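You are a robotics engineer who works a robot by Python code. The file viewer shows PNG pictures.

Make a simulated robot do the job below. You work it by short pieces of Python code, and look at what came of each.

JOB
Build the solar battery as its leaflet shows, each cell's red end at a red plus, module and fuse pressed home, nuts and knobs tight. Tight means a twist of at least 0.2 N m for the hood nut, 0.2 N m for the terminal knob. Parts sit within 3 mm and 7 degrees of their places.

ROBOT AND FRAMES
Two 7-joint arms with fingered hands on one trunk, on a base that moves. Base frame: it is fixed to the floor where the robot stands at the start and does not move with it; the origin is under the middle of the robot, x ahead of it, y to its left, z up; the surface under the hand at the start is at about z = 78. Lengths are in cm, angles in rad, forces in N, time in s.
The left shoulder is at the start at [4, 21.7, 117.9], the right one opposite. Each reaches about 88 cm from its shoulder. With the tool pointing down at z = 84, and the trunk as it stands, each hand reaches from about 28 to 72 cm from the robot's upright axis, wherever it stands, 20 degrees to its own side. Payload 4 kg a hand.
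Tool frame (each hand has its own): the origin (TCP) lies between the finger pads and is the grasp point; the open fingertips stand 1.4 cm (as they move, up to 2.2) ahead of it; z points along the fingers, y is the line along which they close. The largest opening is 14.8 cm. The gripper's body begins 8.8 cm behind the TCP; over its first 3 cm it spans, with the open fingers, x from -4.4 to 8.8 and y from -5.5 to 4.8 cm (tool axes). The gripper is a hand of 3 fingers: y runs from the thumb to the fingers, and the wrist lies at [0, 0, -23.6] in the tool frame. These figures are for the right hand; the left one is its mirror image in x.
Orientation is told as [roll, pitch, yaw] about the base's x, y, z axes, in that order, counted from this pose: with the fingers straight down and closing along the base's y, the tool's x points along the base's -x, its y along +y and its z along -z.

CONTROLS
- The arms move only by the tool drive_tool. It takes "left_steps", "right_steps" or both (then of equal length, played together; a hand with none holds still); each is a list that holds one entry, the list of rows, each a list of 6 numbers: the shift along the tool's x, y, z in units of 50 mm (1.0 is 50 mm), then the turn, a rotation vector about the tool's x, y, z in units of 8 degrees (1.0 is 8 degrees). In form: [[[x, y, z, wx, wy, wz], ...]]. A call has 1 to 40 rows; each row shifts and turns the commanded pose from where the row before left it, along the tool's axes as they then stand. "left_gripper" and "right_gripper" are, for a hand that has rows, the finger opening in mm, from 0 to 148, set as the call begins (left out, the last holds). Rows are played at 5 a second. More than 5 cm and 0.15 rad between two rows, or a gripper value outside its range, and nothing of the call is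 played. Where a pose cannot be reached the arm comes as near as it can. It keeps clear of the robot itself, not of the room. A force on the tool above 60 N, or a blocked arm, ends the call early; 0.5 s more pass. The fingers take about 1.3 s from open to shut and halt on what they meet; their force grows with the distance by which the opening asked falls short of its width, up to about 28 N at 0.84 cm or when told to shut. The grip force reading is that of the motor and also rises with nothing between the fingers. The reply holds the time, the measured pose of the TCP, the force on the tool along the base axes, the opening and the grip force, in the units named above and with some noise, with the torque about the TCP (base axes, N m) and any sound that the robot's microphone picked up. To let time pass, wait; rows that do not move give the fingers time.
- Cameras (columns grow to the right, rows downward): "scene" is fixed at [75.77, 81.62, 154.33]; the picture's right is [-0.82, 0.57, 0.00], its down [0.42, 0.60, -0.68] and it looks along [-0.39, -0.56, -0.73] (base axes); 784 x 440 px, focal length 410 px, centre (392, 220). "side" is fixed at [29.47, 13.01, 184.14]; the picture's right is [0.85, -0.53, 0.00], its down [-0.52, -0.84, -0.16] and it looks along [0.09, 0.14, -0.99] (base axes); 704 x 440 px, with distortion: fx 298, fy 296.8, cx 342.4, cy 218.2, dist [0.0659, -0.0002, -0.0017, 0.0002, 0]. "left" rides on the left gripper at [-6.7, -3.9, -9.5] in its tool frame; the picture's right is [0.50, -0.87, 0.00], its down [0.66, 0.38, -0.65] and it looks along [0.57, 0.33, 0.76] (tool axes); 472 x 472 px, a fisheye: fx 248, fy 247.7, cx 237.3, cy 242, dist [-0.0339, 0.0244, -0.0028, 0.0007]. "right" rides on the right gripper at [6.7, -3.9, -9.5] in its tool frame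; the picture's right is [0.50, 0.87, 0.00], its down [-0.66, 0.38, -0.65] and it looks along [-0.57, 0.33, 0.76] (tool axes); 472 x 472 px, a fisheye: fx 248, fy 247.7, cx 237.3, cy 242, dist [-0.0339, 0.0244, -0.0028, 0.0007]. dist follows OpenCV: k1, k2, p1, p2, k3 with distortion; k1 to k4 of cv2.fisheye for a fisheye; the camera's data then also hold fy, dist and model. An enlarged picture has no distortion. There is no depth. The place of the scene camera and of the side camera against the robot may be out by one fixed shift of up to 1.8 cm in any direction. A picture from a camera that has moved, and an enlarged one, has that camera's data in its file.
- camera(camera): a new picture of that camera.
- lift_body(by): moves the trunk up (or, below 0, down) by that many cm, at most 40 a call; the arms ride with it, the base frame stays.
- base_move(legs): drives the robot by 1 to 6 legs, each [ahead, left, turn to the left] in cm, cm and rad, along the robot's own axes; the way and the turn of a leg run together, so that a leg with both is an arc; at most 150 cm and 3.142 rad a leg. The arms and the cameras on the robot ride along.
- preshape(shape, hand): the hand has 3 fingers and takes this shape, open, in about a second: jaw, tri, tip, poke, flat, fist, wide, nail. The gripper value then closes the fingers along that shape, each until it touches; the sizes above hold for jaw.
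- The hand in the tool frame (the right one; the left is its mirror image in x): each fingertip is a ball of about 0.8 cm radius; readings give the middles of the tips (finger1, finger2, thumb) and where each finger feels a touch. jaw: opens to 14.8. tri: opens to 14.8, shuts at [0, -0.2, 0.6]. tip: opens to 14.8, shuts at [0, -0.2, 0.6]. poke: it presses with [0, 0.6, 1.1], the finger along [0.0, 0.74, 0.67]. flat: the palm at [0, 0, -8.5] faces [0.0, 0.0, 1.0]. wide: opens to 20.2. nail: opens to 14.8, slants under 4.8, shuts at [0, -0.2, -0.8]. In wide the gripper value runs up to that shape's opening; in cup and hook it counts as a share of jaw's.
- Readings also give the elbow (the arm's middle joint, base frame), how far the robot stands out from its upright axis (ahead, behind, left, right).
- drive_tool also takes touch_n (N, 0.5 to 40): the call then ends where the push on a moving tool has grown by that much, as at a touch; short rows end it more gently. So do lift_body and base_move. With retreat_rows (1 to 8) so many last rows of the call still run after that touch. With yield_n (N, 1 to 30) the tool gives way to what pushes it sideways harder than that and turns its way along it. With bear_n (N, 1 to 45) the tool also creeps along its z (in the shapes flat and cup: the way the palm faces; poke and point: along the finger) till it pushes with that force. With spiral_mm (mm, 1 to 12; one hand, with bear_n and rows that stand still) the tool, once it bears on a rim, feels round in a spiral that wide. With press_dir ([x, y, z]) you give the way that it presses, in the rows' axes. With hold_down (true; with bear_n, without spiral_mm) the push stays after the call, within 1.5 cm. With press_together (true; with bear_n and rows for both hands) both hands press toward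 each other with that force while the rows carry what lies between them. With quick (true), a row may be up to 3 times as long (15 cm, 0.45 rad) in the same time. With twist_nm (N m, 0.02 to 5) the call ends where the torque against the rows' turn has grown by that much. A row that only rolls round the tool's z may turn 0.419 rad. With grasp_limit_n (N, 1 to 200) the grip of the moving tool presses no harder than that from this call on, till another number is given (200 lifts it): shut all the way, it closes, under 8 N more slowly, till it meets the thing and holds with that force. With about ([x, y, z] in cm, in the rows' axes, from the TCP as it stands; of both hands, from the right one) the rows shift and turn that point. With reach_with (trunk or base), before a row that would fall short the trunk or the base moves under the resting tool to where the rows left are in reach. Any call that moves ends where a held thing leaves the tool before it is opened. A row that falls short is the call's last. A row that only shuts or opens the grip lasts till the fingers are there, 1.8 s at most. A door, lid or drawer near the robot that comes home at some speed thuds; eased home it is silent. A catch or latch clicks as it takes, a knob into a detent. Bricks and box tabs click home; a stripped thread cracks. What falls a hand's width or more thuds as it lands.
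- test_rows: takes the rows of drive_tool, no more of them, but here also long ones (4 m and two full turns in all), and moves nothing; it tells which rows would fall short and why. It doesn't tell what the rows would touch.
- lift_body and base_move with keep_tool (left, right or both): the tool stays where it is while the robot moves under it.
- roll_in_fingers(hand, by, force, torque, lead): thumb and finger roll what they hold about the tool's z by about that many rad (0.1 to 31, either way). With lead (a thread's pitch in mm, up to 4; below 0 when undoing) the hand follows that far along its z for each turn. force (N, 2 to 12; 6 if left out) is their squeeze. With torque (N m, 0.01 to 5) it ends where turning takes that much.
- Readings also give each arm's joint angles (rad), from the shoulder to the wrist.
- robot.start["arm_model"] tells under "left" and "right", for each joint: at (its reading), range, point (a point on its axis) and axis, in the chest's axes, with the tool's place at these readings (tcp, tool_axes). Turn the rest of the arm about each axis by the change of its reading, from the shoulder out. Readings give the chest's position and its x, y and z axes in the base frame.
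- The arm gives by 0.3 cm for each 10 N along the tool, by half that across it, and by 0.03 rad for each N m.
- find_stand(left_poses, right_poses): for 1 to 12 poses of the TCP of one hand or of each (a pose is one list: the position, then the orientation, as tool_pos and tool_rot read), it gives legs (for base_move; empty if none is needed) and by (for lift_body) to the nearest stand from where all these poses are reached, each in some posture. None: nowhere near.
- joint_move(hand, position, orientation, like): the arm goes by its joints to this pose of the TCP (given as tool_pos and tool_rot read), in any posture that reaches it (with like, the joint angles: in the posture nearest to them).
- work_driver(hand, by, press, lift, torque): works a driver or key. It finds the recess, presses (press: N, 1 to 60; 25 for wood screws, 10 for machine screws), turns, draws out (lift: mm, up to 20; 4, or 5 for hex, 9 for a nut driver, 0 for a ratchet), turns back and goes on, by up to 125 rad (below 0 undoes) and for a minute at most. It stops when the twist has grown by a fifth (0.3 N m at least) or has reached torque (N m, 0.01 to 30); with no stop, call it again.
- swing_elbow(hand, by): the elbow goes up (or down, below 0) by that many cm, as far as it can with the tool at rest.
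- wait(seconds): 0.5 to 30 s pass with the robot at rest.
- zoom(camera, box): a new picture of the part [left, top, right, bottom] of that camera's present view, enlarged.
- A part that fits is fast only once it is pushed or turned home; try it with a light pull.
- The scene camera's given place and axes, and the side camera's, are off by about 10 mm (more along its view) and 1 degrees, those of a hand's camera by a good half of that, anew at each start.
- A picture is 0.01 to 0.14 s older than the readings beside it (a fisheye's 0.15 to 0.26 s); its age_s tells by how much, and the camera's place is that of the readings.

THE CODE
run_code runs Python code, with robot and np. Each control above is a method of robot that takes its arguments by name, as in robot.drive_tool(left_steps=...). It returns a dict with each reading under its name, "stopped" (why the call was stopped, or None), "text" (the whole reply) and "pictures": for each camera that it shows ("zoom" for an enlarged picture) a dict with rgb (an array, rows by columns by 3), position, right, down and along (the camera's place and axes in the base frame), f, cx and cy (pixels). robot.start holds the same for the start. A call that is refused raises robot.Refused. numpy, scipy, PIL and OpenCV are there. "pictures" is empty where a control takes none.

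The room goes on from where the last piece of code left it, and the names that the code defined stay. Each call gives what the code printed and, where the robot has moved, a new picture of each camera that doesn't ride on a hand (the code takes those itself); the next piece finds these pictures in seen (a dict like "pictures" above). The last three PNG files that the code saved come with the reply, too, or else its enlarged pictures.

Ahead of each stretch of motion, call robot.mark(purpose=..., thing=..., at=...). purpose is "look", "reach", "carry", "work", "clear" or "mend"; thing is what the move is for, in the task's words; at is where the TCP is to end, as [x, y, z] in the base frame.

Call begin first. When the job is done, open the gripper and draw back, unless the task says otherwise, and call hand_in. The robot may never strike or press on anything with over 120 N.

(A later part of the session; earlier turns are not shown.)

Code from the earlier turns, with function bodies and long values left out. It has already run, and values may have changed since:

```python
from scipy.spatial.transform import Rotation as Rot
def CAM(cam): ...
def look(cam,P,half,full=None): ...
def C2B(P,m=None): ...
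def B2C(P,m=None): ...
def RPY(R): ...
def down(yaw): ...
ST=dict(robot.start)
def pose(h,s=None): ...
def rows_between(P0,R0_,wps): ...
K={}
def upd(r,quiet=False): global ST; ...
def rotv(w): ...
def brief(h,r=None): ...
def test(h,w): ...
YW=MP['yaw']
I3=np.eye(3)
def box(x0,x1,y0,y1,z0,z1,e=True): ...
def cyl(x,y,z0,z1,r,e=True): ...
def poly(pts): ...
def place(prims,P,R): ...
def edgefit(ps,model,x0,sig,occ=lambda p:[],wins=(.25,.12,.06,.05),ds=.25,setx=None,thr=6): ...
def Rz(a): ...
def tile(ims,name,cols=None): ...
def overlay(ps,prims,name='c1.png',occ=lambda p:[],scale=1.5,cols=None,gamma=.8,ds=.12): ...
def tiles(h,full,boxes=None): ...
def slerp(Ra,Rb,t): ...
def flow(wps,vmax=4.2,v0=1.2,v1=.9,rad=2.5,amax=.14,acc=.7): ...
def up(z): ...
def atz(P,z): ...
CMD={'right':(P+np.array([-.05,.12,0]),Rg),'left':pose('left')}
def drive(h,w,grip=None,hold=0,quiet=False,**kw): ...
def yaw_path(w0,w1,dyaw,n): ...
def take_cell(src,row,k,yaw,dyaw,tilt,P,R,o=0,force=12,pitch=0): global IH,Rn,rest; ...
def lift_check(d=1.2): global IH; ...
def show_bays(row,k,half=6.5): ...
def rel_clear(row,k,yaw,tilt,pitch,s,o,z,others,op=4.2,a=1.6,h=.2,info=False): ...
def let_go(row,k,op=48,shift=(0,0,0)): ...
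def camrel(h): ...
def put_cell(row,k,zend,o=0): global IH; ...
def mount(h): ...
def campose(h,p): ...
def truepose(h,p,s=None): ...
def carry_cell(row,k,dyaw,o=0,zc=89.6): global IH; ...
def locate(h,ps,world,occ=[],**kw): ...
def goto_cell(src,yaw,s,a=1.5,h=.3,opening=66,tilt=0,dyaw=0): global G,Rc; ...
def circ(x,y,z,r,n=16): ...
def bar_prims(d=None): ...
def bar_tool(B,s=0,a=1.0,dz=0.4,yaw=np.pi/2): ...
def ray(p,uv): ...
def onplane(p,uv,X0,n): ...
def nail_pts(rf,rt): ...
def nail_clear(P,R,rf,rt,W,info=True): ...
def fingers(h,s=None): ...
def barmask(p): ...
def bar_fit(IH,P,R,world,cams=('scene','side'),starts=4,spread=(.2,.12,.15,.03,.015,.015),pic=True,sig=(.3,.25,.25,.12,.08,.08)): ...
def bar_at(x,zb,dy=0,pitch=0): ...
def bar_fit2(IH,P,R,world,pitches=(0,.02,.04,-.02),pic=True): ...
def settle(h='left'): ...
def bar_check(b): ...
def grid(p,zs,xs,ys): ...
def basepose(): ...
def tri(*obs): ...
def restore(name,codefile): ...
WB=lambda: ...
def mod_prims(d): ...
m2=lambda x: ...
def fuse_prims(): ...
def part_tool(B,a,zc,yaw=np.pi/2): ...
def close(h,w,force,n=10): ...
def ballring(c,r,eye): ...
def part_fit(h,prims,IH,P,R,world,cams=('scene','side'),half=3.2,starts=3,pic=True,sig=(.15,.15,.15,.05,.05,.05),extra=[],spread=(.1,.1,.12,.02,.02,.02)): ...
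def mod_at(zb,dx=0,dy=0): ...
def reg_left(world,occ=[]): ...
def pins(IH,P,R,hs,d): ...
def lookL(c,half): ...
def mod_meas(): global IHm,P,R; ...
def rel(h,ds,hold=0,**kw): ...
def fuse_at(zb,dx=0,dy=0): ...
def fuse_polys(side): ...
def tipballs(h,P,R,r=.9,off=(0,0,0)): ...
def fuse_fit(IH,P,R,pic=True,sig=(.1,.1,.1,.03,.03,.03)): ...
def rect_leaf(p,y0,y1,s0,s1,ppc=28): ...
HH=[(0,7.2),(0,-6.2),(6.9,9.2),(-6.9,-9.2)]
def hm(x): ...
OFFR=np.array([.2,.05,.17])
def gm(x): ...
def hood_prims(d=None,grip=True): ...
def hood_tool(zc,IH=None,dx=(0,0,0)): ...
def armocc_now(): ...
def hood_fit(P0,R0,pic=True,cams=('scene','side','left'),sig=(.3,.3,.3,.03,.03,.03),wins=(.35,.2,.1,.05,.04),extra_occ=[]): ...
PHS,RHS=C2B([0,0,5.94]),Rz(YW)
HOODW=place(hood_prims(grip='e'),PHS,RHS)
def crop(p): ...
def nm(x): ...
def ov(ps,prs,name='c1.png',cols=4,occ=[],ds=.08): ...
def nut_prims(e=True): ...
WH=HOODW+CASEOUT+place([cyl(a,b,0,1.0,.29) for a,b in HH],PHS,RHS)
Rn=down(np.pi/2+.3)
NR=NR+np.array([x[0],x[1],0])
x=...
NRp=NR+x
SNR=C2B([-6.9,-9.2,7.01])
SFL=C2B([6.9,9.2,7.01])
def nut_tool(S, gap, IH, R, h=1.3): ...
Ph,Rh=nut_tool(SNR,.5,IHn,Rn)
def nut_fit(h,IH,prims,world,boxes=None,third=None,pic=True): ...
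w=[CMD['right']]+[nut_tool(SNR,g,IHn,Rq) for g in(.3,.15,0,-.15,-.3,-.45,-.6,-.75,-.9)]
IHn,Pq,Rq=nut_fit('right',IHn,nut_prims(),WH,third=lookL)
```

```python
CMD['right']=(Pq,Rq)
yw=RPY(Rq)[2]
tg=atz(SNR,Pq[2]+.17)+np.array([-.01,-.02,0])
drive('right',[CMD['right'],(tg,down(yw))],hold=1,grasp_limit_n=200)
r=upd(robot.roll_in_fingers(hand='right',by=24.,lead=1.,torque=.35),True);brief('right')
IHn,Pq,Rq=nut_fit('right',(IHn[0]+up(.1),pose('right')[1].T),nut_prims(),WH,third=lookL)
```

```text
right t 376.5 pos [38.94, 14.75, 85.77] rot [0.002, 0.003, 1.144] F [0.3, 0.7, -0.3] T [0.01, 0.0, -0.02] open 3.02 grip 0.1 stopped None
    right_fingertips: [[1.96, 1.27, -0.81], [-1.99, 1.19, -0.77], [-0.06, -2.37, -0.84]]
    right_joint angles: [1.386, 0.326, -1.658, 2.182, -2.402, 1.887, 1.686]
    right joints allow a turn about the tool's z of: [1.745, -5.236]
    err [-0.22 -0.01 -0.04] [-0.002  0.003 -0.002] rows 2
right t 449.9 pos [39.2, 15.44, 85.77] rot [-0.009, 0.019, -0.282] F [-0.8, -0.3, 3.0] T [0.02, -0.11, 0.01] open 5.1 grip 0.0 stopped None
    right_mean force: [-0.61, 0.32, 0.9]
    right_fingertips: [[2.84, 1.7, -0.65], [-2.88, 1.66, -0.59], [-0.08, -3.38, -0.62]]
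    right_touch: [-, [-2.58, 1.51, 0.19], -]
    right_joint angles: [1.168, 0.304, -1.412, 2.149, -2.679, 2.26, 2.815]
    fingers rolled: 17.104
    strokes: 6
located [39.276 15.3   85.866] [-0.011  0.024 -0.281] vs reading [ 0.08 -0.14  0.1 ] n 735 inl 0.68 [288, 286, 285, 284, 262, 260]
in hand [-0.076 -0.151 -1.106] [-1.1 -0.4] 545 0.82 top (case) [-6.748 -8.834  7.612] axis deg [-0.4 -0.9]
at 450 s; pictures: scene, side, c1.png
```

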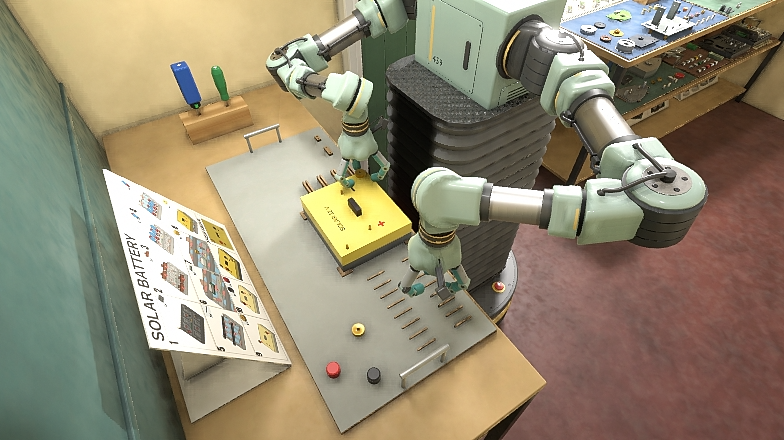

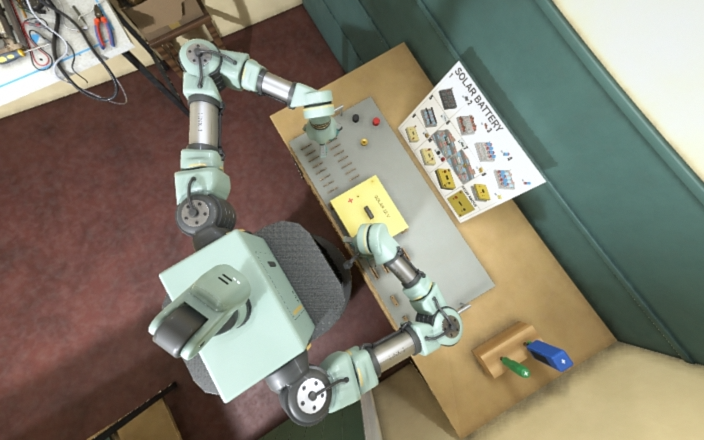

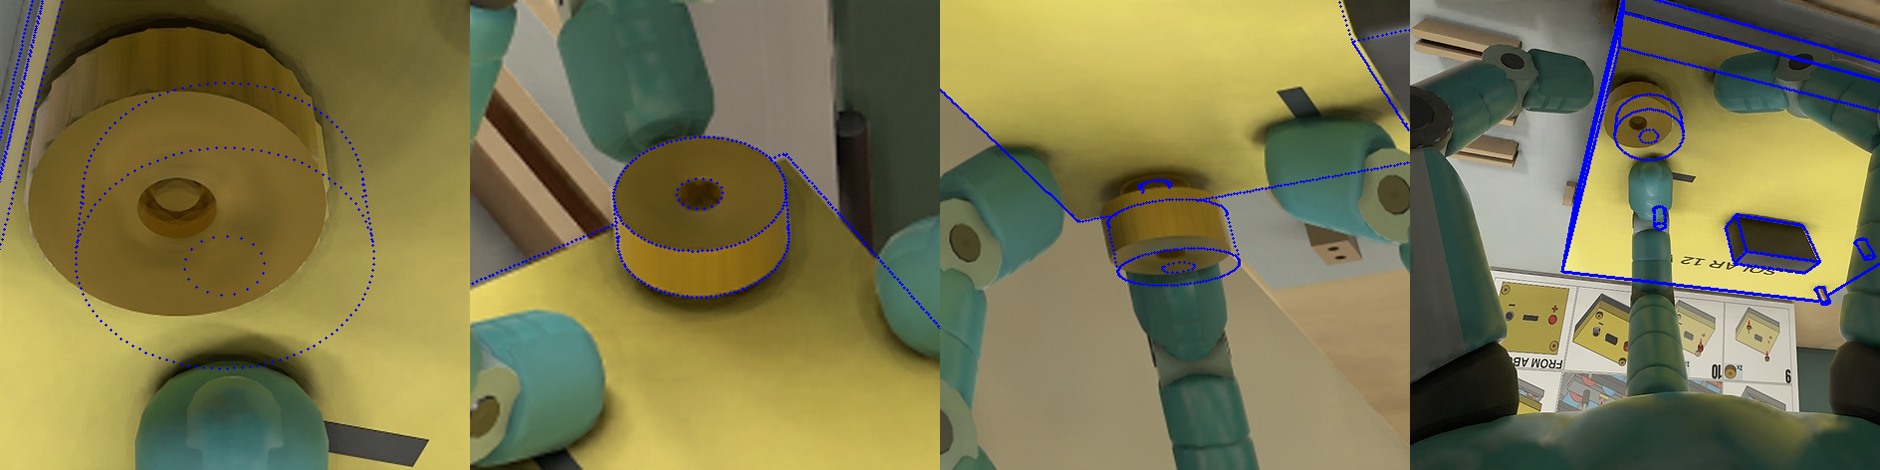

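```python
print(r['text']);print({k:v for k,v in r.items() if not k.startswith(('left','right','text','pict'))})
def nut_on(S,prims,z0,h=None,third=lookL,extra=[],pic=True,free=True):
    c=atz(S,z0);ps=[look('scene',c-up(.7),2.4)]+([third(c-up(.7),2.2)] if third else [])+extra
    m=lambda x:place(prims,c+x[:3],rotv([x[3],x[4],0]))
    x,info=edgefit(ps,m,[0,0,0,0,0],[.04,.04,.3,.02,.02],wins=(.2,.1,.05,.035),ds=.04)
    print('top (case)',B2C(c+x[:3]).round(3),np.degrees(x[3:]).round(1),info['n'],info['inl'])
    if pic:ov(ps,[m(x)]*len(ps),ds=.08)
    return c+x[:3]
f=CAM('right');tl=tiles('right',f,[[40,40,240,240],[230,40,430,240],[110,170,370,430]]);Pq,Rq=locate('right',tl,WH)
t=nut_on(SNR,nut_prims(),86.62,extra=[look('right',atz(SNR,86.),2.,f)])
```

```text
time_s: 449.9
left_tool_pos: [46.01, 52.06, 89.53]
left_tool_rot: [-0.001, 0.001, 1.565]
left_force: [-0.1, -0.4, 0.1]
left_mean force: [0.07, -0.02, 0.0]
left_wrist_torque: [-0.02, -0.02, 0.02]
left_opening: 3.31
left_finger_force: 0.0
left_shape: nail
left_fingertips: [[-2.08, 1.21, -0.86], [2.03, 1.23, -0.95], [0.0, -2.45, -0.77]]
left_joint angles: [1.614, 1.161, -1.77, 2.068, -2.155, 1.707, 0.387]
left_elbow: [26.48, 71.65, 117.69]
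right_tool_pos: [39.2, 15.44, 85.77]
right_tool_rot: [-0.009, 0.019, -0.282]
right_force: [-0.8, -0.3, 3.0]
right_mean force: [-0.61, 0.32, 0.9]
right_wrist_torque: [0.02, -0.11, 0.01]
right_opening: 5.1
right_finger_force: 0.0
right_shape: nail
right_fingertips: [[2.84, 1.7, -0.65], [-2.88, 1.66, -0.59], [-0.08, -3.38, -0.62]]
right_touch: [-, [-2.58, 1.51, 0.19], -]
right_joint angles: [1.168, 0.304, -1.412, 2.149, -2.679, 2.26, 2.815]
right_elbow: [41.9, -12.25, 104.05]
trunk travel left (down, up): [-34.6, 16.0]
robot x, y, heading: [5.15, 17.63, 0.001]
stands out: [48.3, 27.6, 61.2, 36.1]
chest position: [5.5, 18.02, 117.42]
chest axes: [[1.0, -0.0016, -0.0036], [0.0016, 1.0, -0.0014], [0.0036, 0.0014, 1.0]]
fingers rolled: 17.104
strokes: 6
{'stopped': None, 'time_s': 449.9, 'trunk travel left (down, up)': [-34.6, 16.0], 'robot x, y, heading': [5.15, 17.63, 0.001], 'stands out': [48.3, 27.6, 61.2, 36.1], 'chest position': [5.5, 18.02, 117.42], 'chest axes': [[1.0, -0.0016, -0.0036], [0.0016, 1.0, -0.0014], [0.0036, 0.0014, 1.0]], 'fingers rolled': 17.104, 'strokes': 6}
located [39.28  15.3   85.856] [-0.011  0.023 -0.281] vs reading [ 0.08 -0.14  0.09] n 748 inl 0.67 [296, 290, 288, 282, 268, 259]
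top (case) [-6.934 -9.288  7.25 ] [ 0.  -0.1] 924 0.88
at 450 s; pictures: c1.png
```

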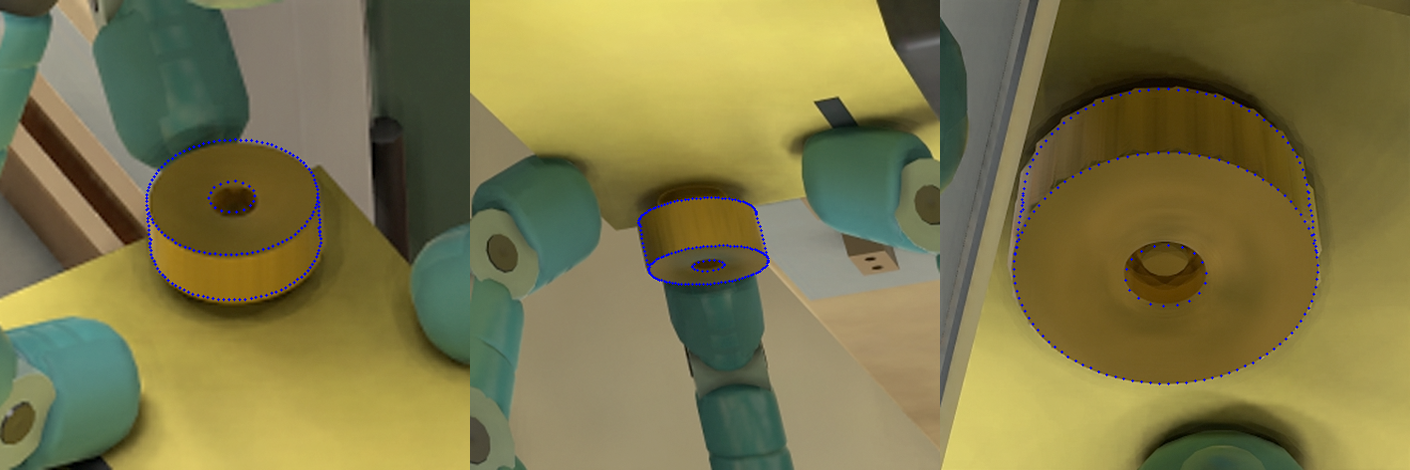

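```python
dat=[(1.875,(.23,.065)),(1.144,(.18,.04)),(-.281,(.08,-.14))]
A=np.vstack([np.hstack([np.eye(2),Rz(y)[:2,:2]]) for y,_ in dat]);b=np.concatenate([d for _,d in dat]);s=np.linalg.lstsq(A,b,rcond=None)[0];print(s.round(3),(A@s-b).round(3))
EW={'right':np.array([s[2],s[3],0]),'left':np.zeros(3)}
def turn_path(h,P0,P1,y0,y1,step=.4,R0=None,ease=True,zf=None):
    """turn about the upright from yaw y0 to y1, the finger middle going from P0 to P1"""
    n=max(1,int(np.ceil(abs(y1-y0)/step)));ts=np.arange(n+1)/n
    if ease and n>3:
        d=np.ones(n+1);d[0]=d[-1]=.5;ts=np.concatenate([[0],np.cumsum(d)/d.sum()])
    out=[]
    for t in ts:
        y=y0+(y1-y0)*t;k=min(1,t*3) if zf else t
        P=P0+(P1-P0)*k
        if zf:P[2]=zf(t)
        R=down(y) if R0 is None else Rz(y-y0)@slerp(R0,down(y0),min(1,t*3))
        out.append((P-(Rz(y)-Rz(y0))@EW[h],R))
    return out
PH,RH,_=hood_fit(PHS,RHS,pic=False)
y0=RPY(Rq)[2];CMD['right']=(Pq,Rq)
Sx=SNR+np.array([-.02,-.03,0])
w=turn_path('right',Pq,atz(Sx,85.85),y0,2.3,step=.35,R0=Rq,zf=lambda t:np.interp(t,[0,.15,.75,1],[Pq[2],85.95,85.9,85.68]))
print([np.round(np.linalg.norm(Rot.from_matrix(b[1]@a[1].T).as_rotvec()),2) for a,b in zip(w,w[1:])])
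rows=rows_between(*w[0],w[1:]);print(np.round(rows,2))
try:test('right',w)
except Exception as e:print(e)
```

```text
[ 0.083  0.015  0.035 -0.128] [-0.036  0.022  0.034 -0.045  0.002  0.023]
hood top in case [0.055 0.144 5.944] rot [-0.04  0.13  0.09] 2016 0.88
holes off [[0.05, 0.14, 5.64], [0.06, 0.14, 5.65], [0.05, 0.14, 5.62], [0.06, 0.14, 5.67]]
[np.float64(0.16), np.float64(0.32), np.float64(0.32), np.float64(0.32), np.float64(0.32), np.float64(0.32), np.float64(0.32), np.float64(0.32), np.float64(0.16)]
[[ 0.   -0.02 -0.01  0.01 -0.04 -1.15]
 [ 0.01 -0.05 -0.01  0.   -0.08 -2.31]
 [ 0.03 -0.04  0.   -0.02 -0.07 -2.31]
 [ 0.01 -0.01  0.   -0.   -0.01 -2.31]
 [ 0.01 -0.    0.   -0.   -0.   -2.31]
 [ 0.01 -0.    0.   -0.   -0.   -2.31]
 [ 0.01 -0.    0.01 -0.   -0.   -2.31]
 [ 0.01 -0.    0.02 -0.   -0.   -2.31]
 [ 0.   -0.    0.01 -0.   -0.   -1.16]]
every row is in reach
at 450 s; pictures: scene, side, 1730_zoom.png, 1731_zoom.png, 1732_zoom.png
```

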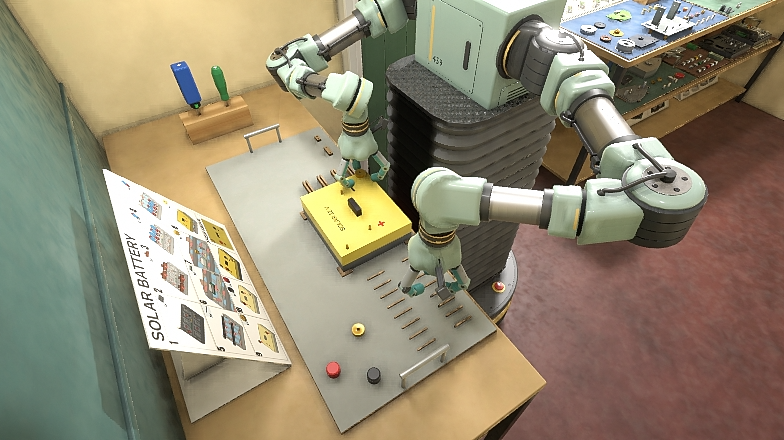

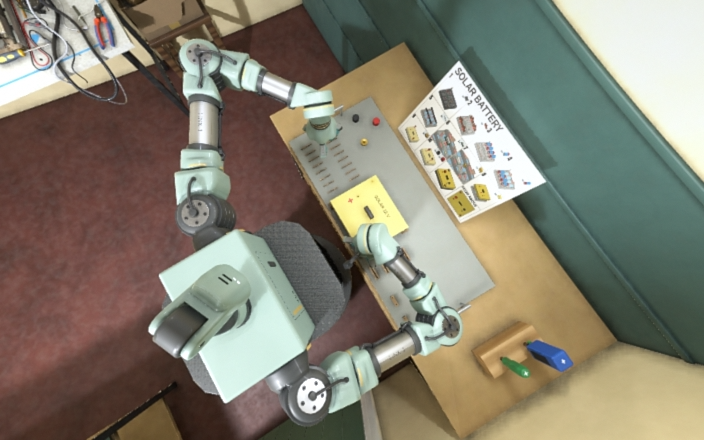

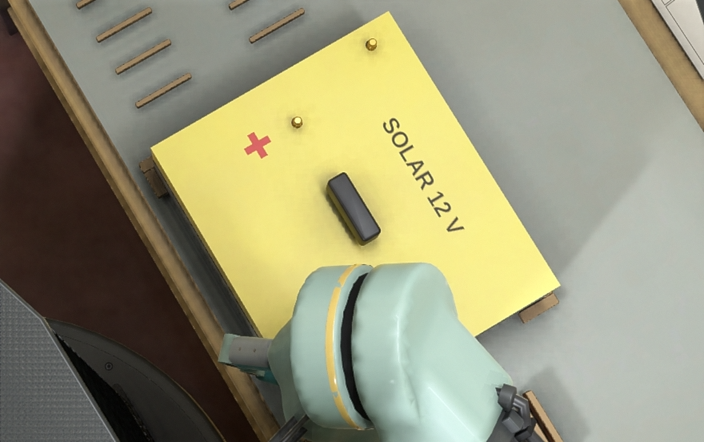

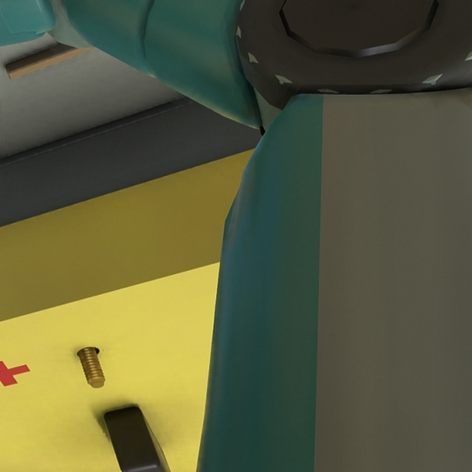

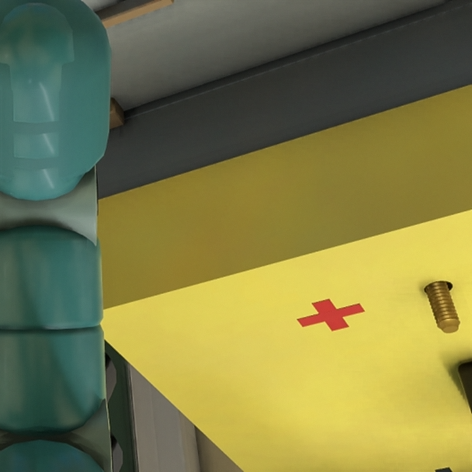

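```python
def case_fit(occ=[],ids=(0,1,2),pic=True,third=True):
    ps=[look('scene',C2B([4,7,3.5]),6.),look('scene',C2B([3,-5,3.5]),7.),look('side',C2B([2,4,5]),9)]+([lookL(C2B([-4,9,4]),6),lookL(C2B([0,7.2,6.3]),2)] if third else [])
    oc=armocc_now()+fingers('left')+[(k,c,h,R,False) for k,c,h,R,e in HOODW]+occ
    m=lambda x:place([box(-9.09,9.09,-10.6,10.6,-.45,2.3,True)]+[cyl(*HH[i],6.05,6.95,.29) for i in ids],C2B([x[0],x[1],0]),Rz(YW+x[2]))
    def m2(x):
        pr=m(x);return [(k,c,h,R,e and k=='cyl') for k,c,h,R,e in pr]+place([poly([(9.09,-10.6,-.45),(9.09,10.6,-.45),(9.09,10.6,2.6),(9.09,-10.6,2.6)]),poly([(-9.09,10.6,-.45),(9.09,10.6,-.45),(9.09,10.6,2.6),(-9.09,10.6,2.6)])],C2B([x[0],x[1],0]),Rz(YW+x[2]))
    x,info=edgefit(ps,m2,[0,0,0],[.2,.2,.01],occ=lambda p:oc,wins=(.2,.1,.05,.04),ds=.04)
    print('case',x.round(3),info)
    if pic:overlay(ps,m2(x),occ=lambda p:oc,scale=.85,cols=3)
    return x
HOODW=place(hood_prims(grip='e'),PH,RH)
CX=case_fit()
```

```text
case [0.002 0.042 0.003] {'n': 2013, 'inl': 0.88, 'sd': array([0.001, 0.002, 0.   ])}
at 450 s; pictures: c1.png
```

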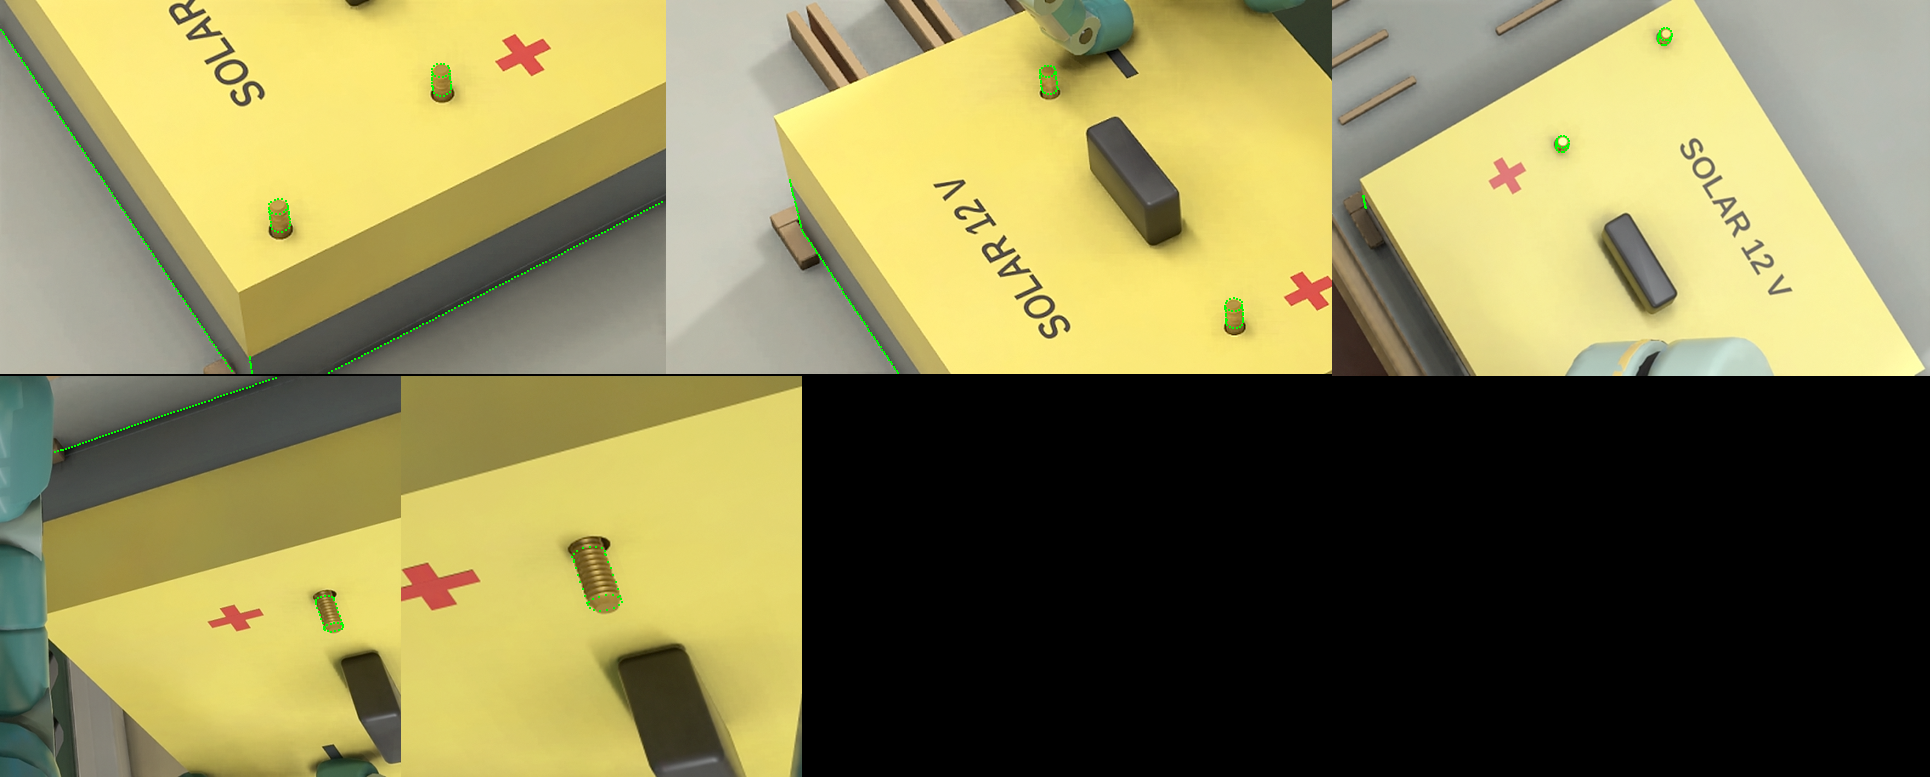

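```python
def set_world(PH,RH,CX,done=[]):
    global HOODW,WH,STUD
    HOODW=place(hood_prims(grip='e'),PH,RH);Pc,Rc=C2B([CX[0],CX[1],0]),Rz(YW+CX[2])
    STUD=[Pc+Rc@np.array([a,b,7.01]) for a,b in HH]
    WH=HOODW+place([box(-9.09,9.09,-10.6,10.6,-.45,2.54)]+[cyl(a,b,5.95,6.95,.29) for a,b in HH],Pc,Rc)+done
set_world(PH,RH,CX)
EW['right']=np.array([.02,-.06,0])
f=CAM('right');tl=tiles('right',f,[[40,40,240,240],[230,40,430,240],[110,170,370,430]]);Pq,Rq=locate('right',tl,WH)
t=nut_on(STUD[3],nut_prims(),86.62,extra=[look('right',atz(SNR,86.),2.,f)],pic=False);print(t-STUD[3])
y0=RPY(Rq)[2];CMD['right']=(Pq,Rq);Sx=(t+STUD[3])/2
w=turn_path('right',Pq,Sx,y0,2.3,step=.35,R0=Rq,zf=lambda t:np.interp(t,[0,.15,.75,1],[Pq[2],85.95,85.9,85.68]))
robot.mark(purpose='work',thing='hood nut',at=[38.97,14.75,85.5])
try:
    drive('right',w,grip=41,hold=3)
    IHn,Pq,Rq=nut_fit('right',(CMD['right'][1].T@(t-CMD['right'][0]),pose('right')[1].T),nut_prims(),WH,third=lookL)
except robot.Refused as e:print('refused',e)
```

```text
located [39.332 15.436 85.894] [-0.013  0.025 -0.28 ] vs reading [ 0.13 -0.    0.12] n 750 inl 0.64 [280, 263, 256, 249, 245, 235]
top (case) [-6.901 -9.157  7.294] [ 0.  -0.1] 1080 0.91
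[-0.014  0.01   0.284]
refused row 2 steps farther than a row can; nothing moved
at 450 s; pictures: scene, side, 1744_zoom.png, 1745_zoom.png, 1746_zoom.png
```

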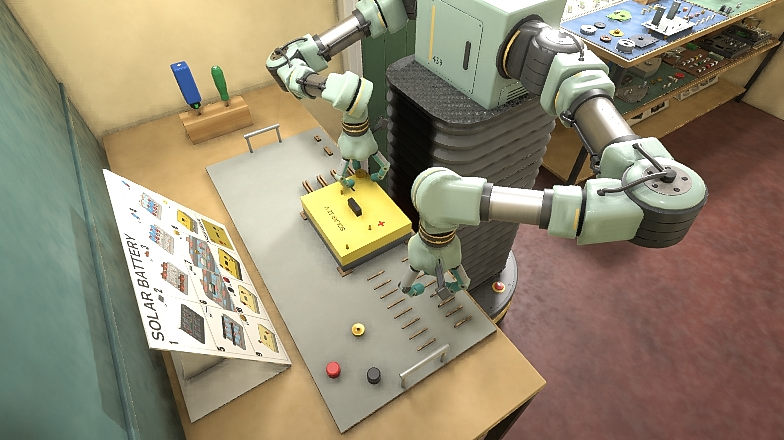

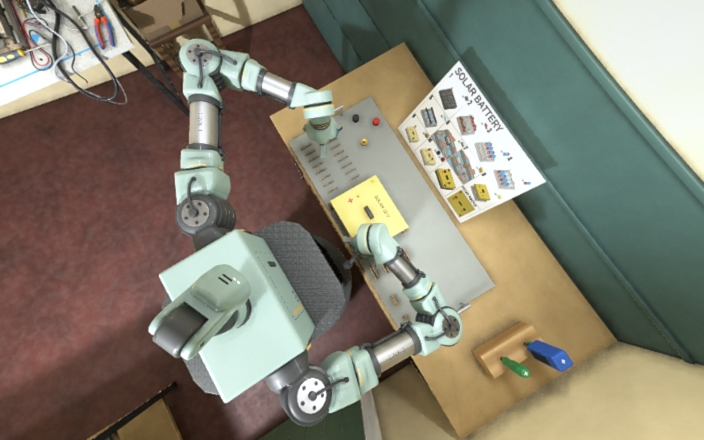

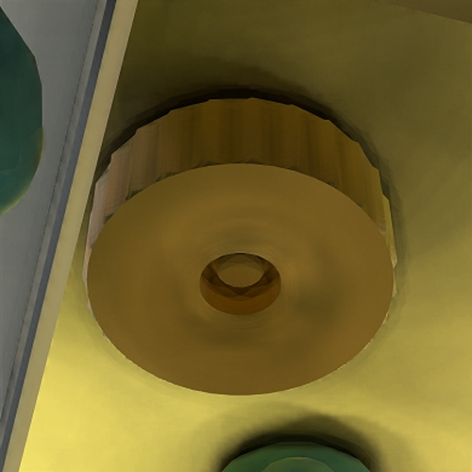

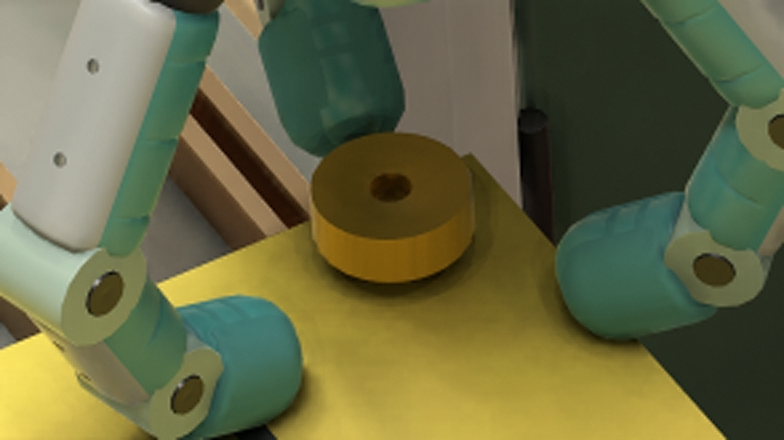

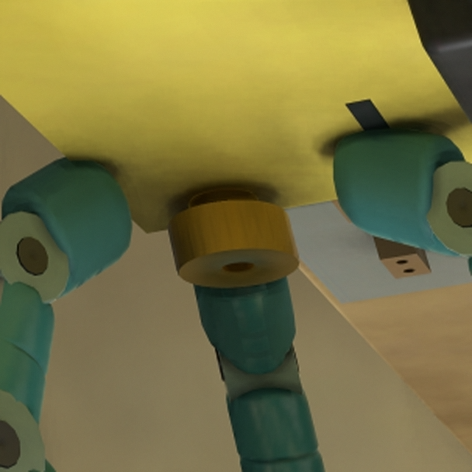

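```python
def back_path(h,P0,R0,Pm,P1,y0,y1,step=.4,n0=3,n1=2):
    s=np.sign(y1-y0);w=[(P0,R0)]
    for i in range(1,n0+1):w.append((P0+(Pm-P0)*i/n0,Rz(s*.135*i)@slerp(R0,down(y0),i/n0)))
    ya=y0+s*.135*n0;yb=y1-s*.135*n1;n=int(np.ceil(abs(yb-ya)/step))
    for i in range(1,n+1):w.append((Pm,down(ya+(yb-ya)*i/n)))
    for i in range(1,n1+1):w.append((Pm+(P1-Pm)*i/n1,down(yb+s*.135*i)))
    return w
_rows_between=globals().get('_rows_between',rows_between)
def rows_between(*a,**k):
    return [[0. if abs(v)<2e-5 else v for v in r] for r in _rows_between(*a,**k)]
y1=4.1
dE=lambda y:-(Rz(y)-Rz(y0))@EW['right']
w=back_path('right',Pq,Rq,atz(Sx+dE(2.),85.95),atz(Sx+dE(y1),85.7),y0,y1)
print(np.round(rows_between(*w[0],w[1:]),3));test('right',w)
drive('right',w,grip=41,hold=3)
IHn,Pq,Rq=nut_fit('right',(CMD['right'][1].T@(t-atz(Sx,85.7)),pose('right')[1].T),nut_prims(),WH,third=lookL)
```

```text
[[-0.001 -0.05  -0.003 -0.011 -0.07  -0.966]
 [ 0.006 -0.05  -0.003 -0.019 -0.066 -0.966]
 [ 0.012 -0.049 -0.003 -0.027 -0.062 -0.966]
 [ 0.     0.     0.     0.     0.    -2.654]
 [ 0.     0.     0.     0.     0.    -2.654]
 [ 0.     0.     0.     0.     0.    -2.654]
 [ 0.     0.     0.     0.     0.    -2.654]
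 [ 0.     0.     0.     0.     0.    -2.654]
 [ 0.     0.     0.     0.     0.    -2.654]
 [ 0.     0.     0.     0.     0.    -2.654]
 [ 0.     0.     0.     0.     0.    -2.654]
 [ 0.     0.     0.     0.     0.    -2.654]
 [ 0.     0.     0.     0.     0.    -2.654]
 [ 0.01   0.005  0.025  0.     0.    -0.967]
 [ 0.009  0.006  0.025  0.     0.    -0.967]]
every row is in reach
right t 453.6 pos [39.13, 14.74, 85.35] rot [0.007, 0.013, -2.187] F [-0.2, 1.0, 3.0] T [0.02, -0.01, 0.0] open 4.09 grip 0.2 stopped None
    right_mean force: [-0.24, 0.13, 1.27]
    right_fingertips: [[2.37, 1.42, -0.77], [-2.47, 1.49, -0.75], [-0.04, -2.78, -0.81]]
    right_touch: [[2.1, 1.1, -0.01], -, [-0.12, -2.62, -0.03]]
    right_joint angles: [1.765, 0.211, -2.101, 2.192, -2.072, 1.251, -0.901]
    right joints allow a turn about the tool's z of: [4.712, -2.269]
    err [-0.11  0.01 -0.35] [ 0.007 -0.013 -0.004] rows 18
located [39.312 14.932 85.559] [ 0.     0.011 -2.189] vs reading [0.18 0.19 0.21] n 220 inl 0.84 [124, 122, 121, 119, 118, 117]
in hand [-0.135  0.003 -0.904] [ 2.1 -4.6] 525 0.78 top (case) [-6.845 -9.164  7.102] axis deg [4.7 2.4]
at 454 s; pictures: scene, side, c1.png
```

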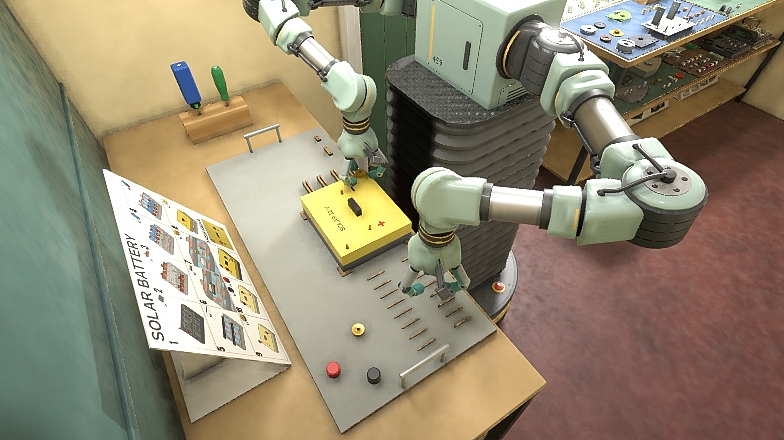

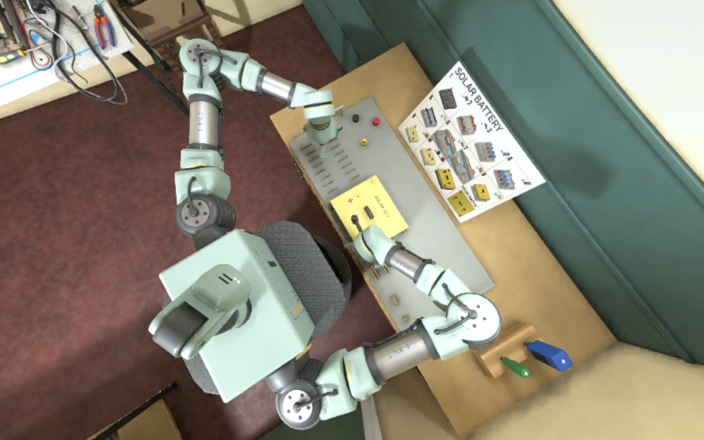

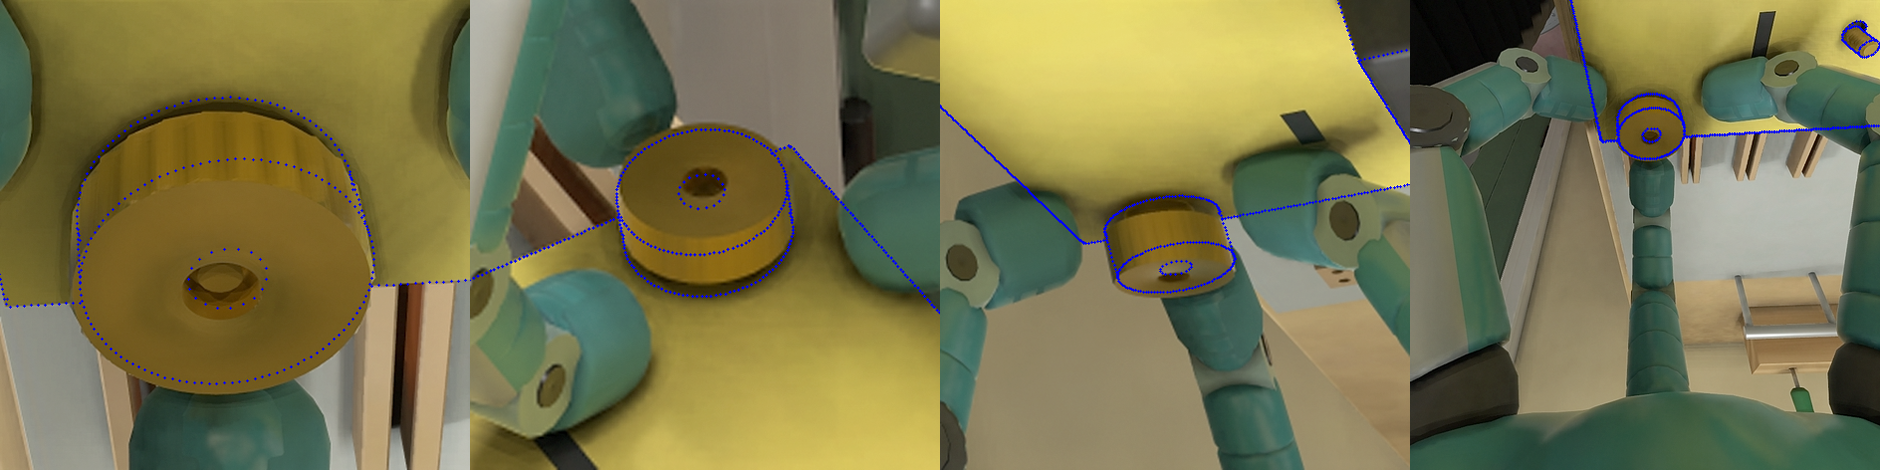

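```python
rel('right',[[-.08,-.07,.17]],hold=7,right_gripper=0.,grasp_limit_n=24)
def twist(h,ang,step,nm,dz=0.,hold=0):
    n=min(40-hold,int(np.ceil(ang/step)));rows=[[0.,0.,dz/n/5,0.,0.,ang/n/np.radians(8)]]*n+[[0.]*6]*hold
    y0=ST[h+'_tool_rot'][2]
    r=upd(robot.drive_tool(**{h+'_steps':[rows]},twist_nm=nm),True);brief(h)
    print('turned',round((y0-ST[h+'_tool_rot'][2])%(2*np.pi),2));return r
if ST['right_finger_force']>12:r=twist('right',4.,.1,.3)
```

```text
right t 455.8 pos [39.04, 14.73, 85.45] rot [0.007, 0.011, -2.187] F [1.0, -1.1, 0.1] T [0.02, 0.01, 0.01] open 2.12 grip 24.3 stopped None
    right_mean force: [0.48, -0.51, 0.0]
    right_fingertips: [[1.54, 0.78, -0.95], [-1.39, 0.99, -0.82], [-0.02, -1.79, -0.9]]
    right_touch: [[1.16, 0.58, -0.89], [-0.9, 0.53, -0.87], [-0.03, -1.29, -0.95]]
    right_joint angles: [1.766, 0.211, -2.1, 2.197, -2.072, 1.253, -0.895]
    right joints allow a turn about the tool's z of: [4.712, -2.269]
right t 465.1 pos [39.03, 14.84, 85.56] rot [0.001, -0.011, 0.353] F [-2.4, 1.5, 0.4] T [0.02, 0.01, 0.26] open 1.99 grip 23.9 stopped stopped in row 39 (right hand): the torque grew by the amount asked; the commanded pose is now the measured one
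    right_fingertips: [[1.54, 0.78, -0.95], [-1.67, 0.71, -0.81], [-0.02, -1.79, -0.9]]
    right_touch: [[1.12, 0.63, -0.92], [-1.21, 0.48, -0.75], [-0.05, -1.4, -0.88]]
    right_joint angles: [1.244, 0.332, -1.511, 2.194, -2.59, 2.11, 2.323]
    right joints allow a turn about the tool's z of: [0.873, -6.109]
    stopped in row 39 (right hand): the torque grew by the amount asked; the commanded pose is now the measured one
turned 3.74
at 465 s; pictures: scene, side
```

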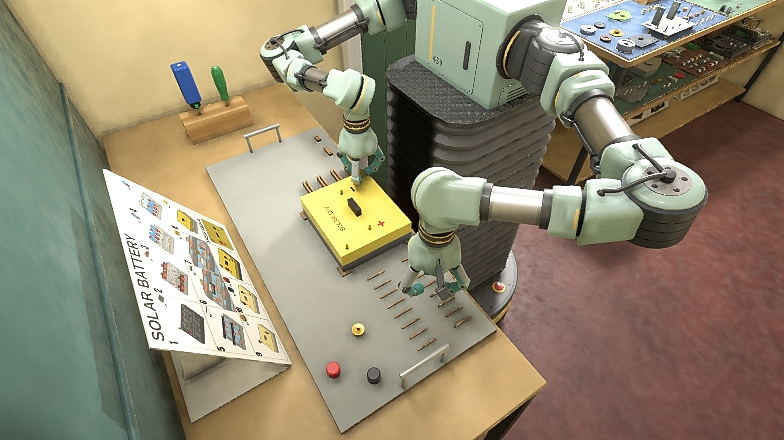

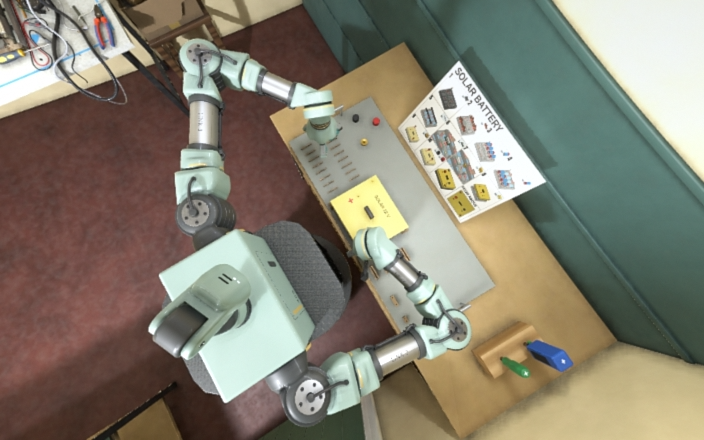

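```python
r=twist('right',.4,.04,.12)
f=CAM('right');tl=tiles('right',f,[[40,40,240,240],[230,40,430,240],[110,170,370,430]]);Pq,Rq=locate('right',tl,WH)
t=nut_on(STUD[3],nut_prims(),86.62,extra=[look('right',atz(SNR,86.),2.,f)])
```

```text
right t 468.6 pos [39.18, 14.89, 85.47] rot [0.006, -0.01, -0.042] F [2.6, 1.3, -0.5] T [-0.08, 0.03, 0.03] open 2.0 grip 23.6 stopped None
    right_fingertips: [[0.85, 1.43, -0.99], [-1.48, 0.36, -0.99], [0.0, -1.88, -0.97]]
    right_touch: [[0.62, 1.06, -0.87], [-1.04, 0.17, -0.91], [-0.05, -1.34, -0.99]]
    right_joint angles: [1.189, 0.326, -1.447, 2.19, -2.676, 2.215, 2.632]
    right joints allow a turn about the tool's z of: [0.524, -6.283]
turned 0.39
located [39.29  14.902 85.644] [ 0.004 -0.006 -0.039] vs reading [0.11 0.01 0.17] n 846 inl 0.62 [326, 324, 323, 320, 319, 318]
top (case) [-6.907 -9.173  7.247] [1.  0.4] 527 0.85
at 469 s; pictures: scene, side, c1.png
```

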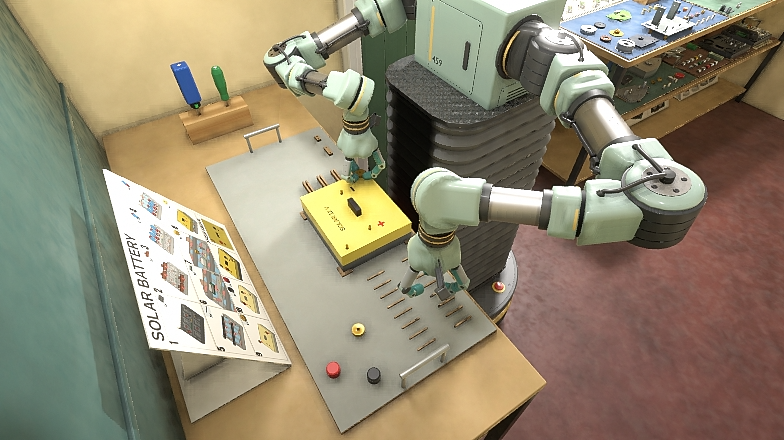

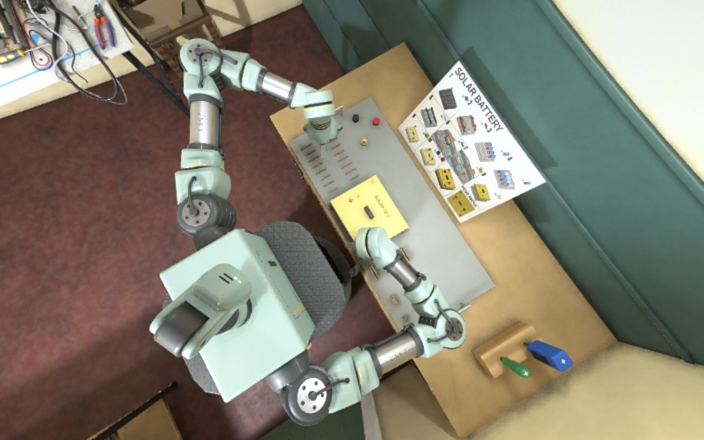

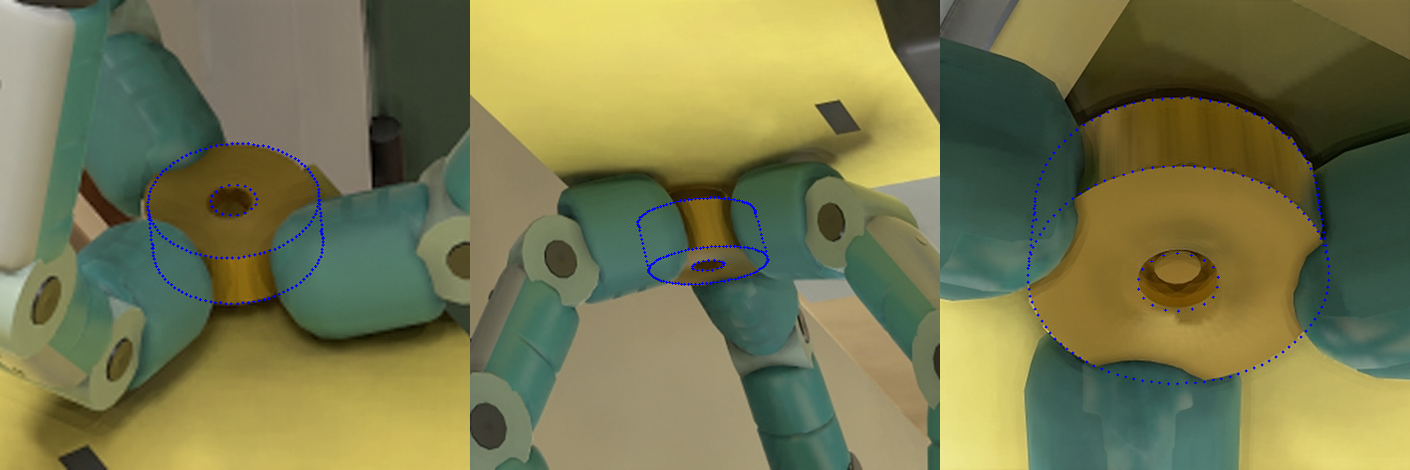

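```python
y0=RPY(Rq)[2];CMD['right']=(Pq,Rq);Sx=(t+STUD[3])/2
robot.mark(purpose='work',thing='hood nut (check that it is tight)',at=[39.05,14.8,85.5])
w=[CMD['right']]*3+back_path('right',Pq,Rq,atz(Sx,85.74),atz(Sx,85.70),y0,y0+1.3)[1:]
drive('right',w,grip=36,hold=1)
rel('right',[],hold=7,right_gripper=0.,grasp_limit_n=24)
f=CAM('right');K['nR_before']=look('right',atz(SNR,86.),1.8,f);K['nR_beforeL']=lookL(atz(SNR,86.1),1.8)
r=twist('right',.45,.025,.27)
f=CAM('right');a=look('right',atz(SNR,86.),1.8,f);b=lookL(atz(SNR,86.1),1.8)
tile([K['nR_before']['rgb'],a['rgb'],K['nR_beforeL']['rgb'],b['rgb']],'c1.png')
```

```text
right t 472.7 pos [38.97, 14.67, 85.42] rot [-0.006, -0.005, 1.258] F [0.9, 0.6, -0.1] T [0.01, -0.01, -0.01] open 3.56 grip 0.0 stopped None
    right_fingertips: [[2.24, 1.26, -0.77], [-2.34, 1.31, -0.84], [0.05, -2.64, -0.91]]
    right_joint angles: [1.381, 0.332, -1.665, 2.192, -2.419, 1.88, 1.583]
    right joints allow a turn about the tool's z of: [1.745, -5.236]
    err [-0.21 -0.14 -0.28] [ 0.003 -0.007 -0.003] rows 10
right t 475.0 pos [38.95, 14.78, 85.34] rot [-0.006, -0.005, 1.258] F [-1.9, -0.1, -0.6] T [0.02, -0.04, 0.03] open 2.18 grip 23.7 stopped None
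    right_mean force: [-1.09, -0.11, 0.13]
    right_fingertips: [[1.47, 0.83, -0.96], [-1.44, 0.83, -0.91], [-0.06, -1.81, -0.87]]
    right_touch: [[1.08, 0.66, -0.92], [-1.09, 0.54, -0.86], [-0.05, -1.44, -0.92]]
    right_joint angles: [1.379, 0.332, -1.667, 2.19, -2.423, 1.878, 1.583]
    right joints allow a turn about the tool's z of: [1.745, -5.236]
right t 479.3 pos [38.96, 14.74, 85.43] rot [-0.007, -0.004, 0.815] F [-1.7, 1.2, 1.1] T [0.02, -0.04, 0.21] open 2.09 grip 24.3 stopped None
    right_fingertips: [[1.52, 0.53, -0.91], [-1.44, 0.83, -0.91], [0.03, -1.8, -0.9]]
    right_touch: [[1.05, 0.41, -0.87], [-1.05, 0.57, -0.94], [0.07, -1.43, -0.77]]
    right_joint angles: [1.314, 0.333, -1.593, 2.192, -2.498, 1.991, 1.951]
    right joints allow a turn about the tool's z of: [1.396, -5.585]
turned 0.44
at 479 s; pictures: scene, side, c1.png
```

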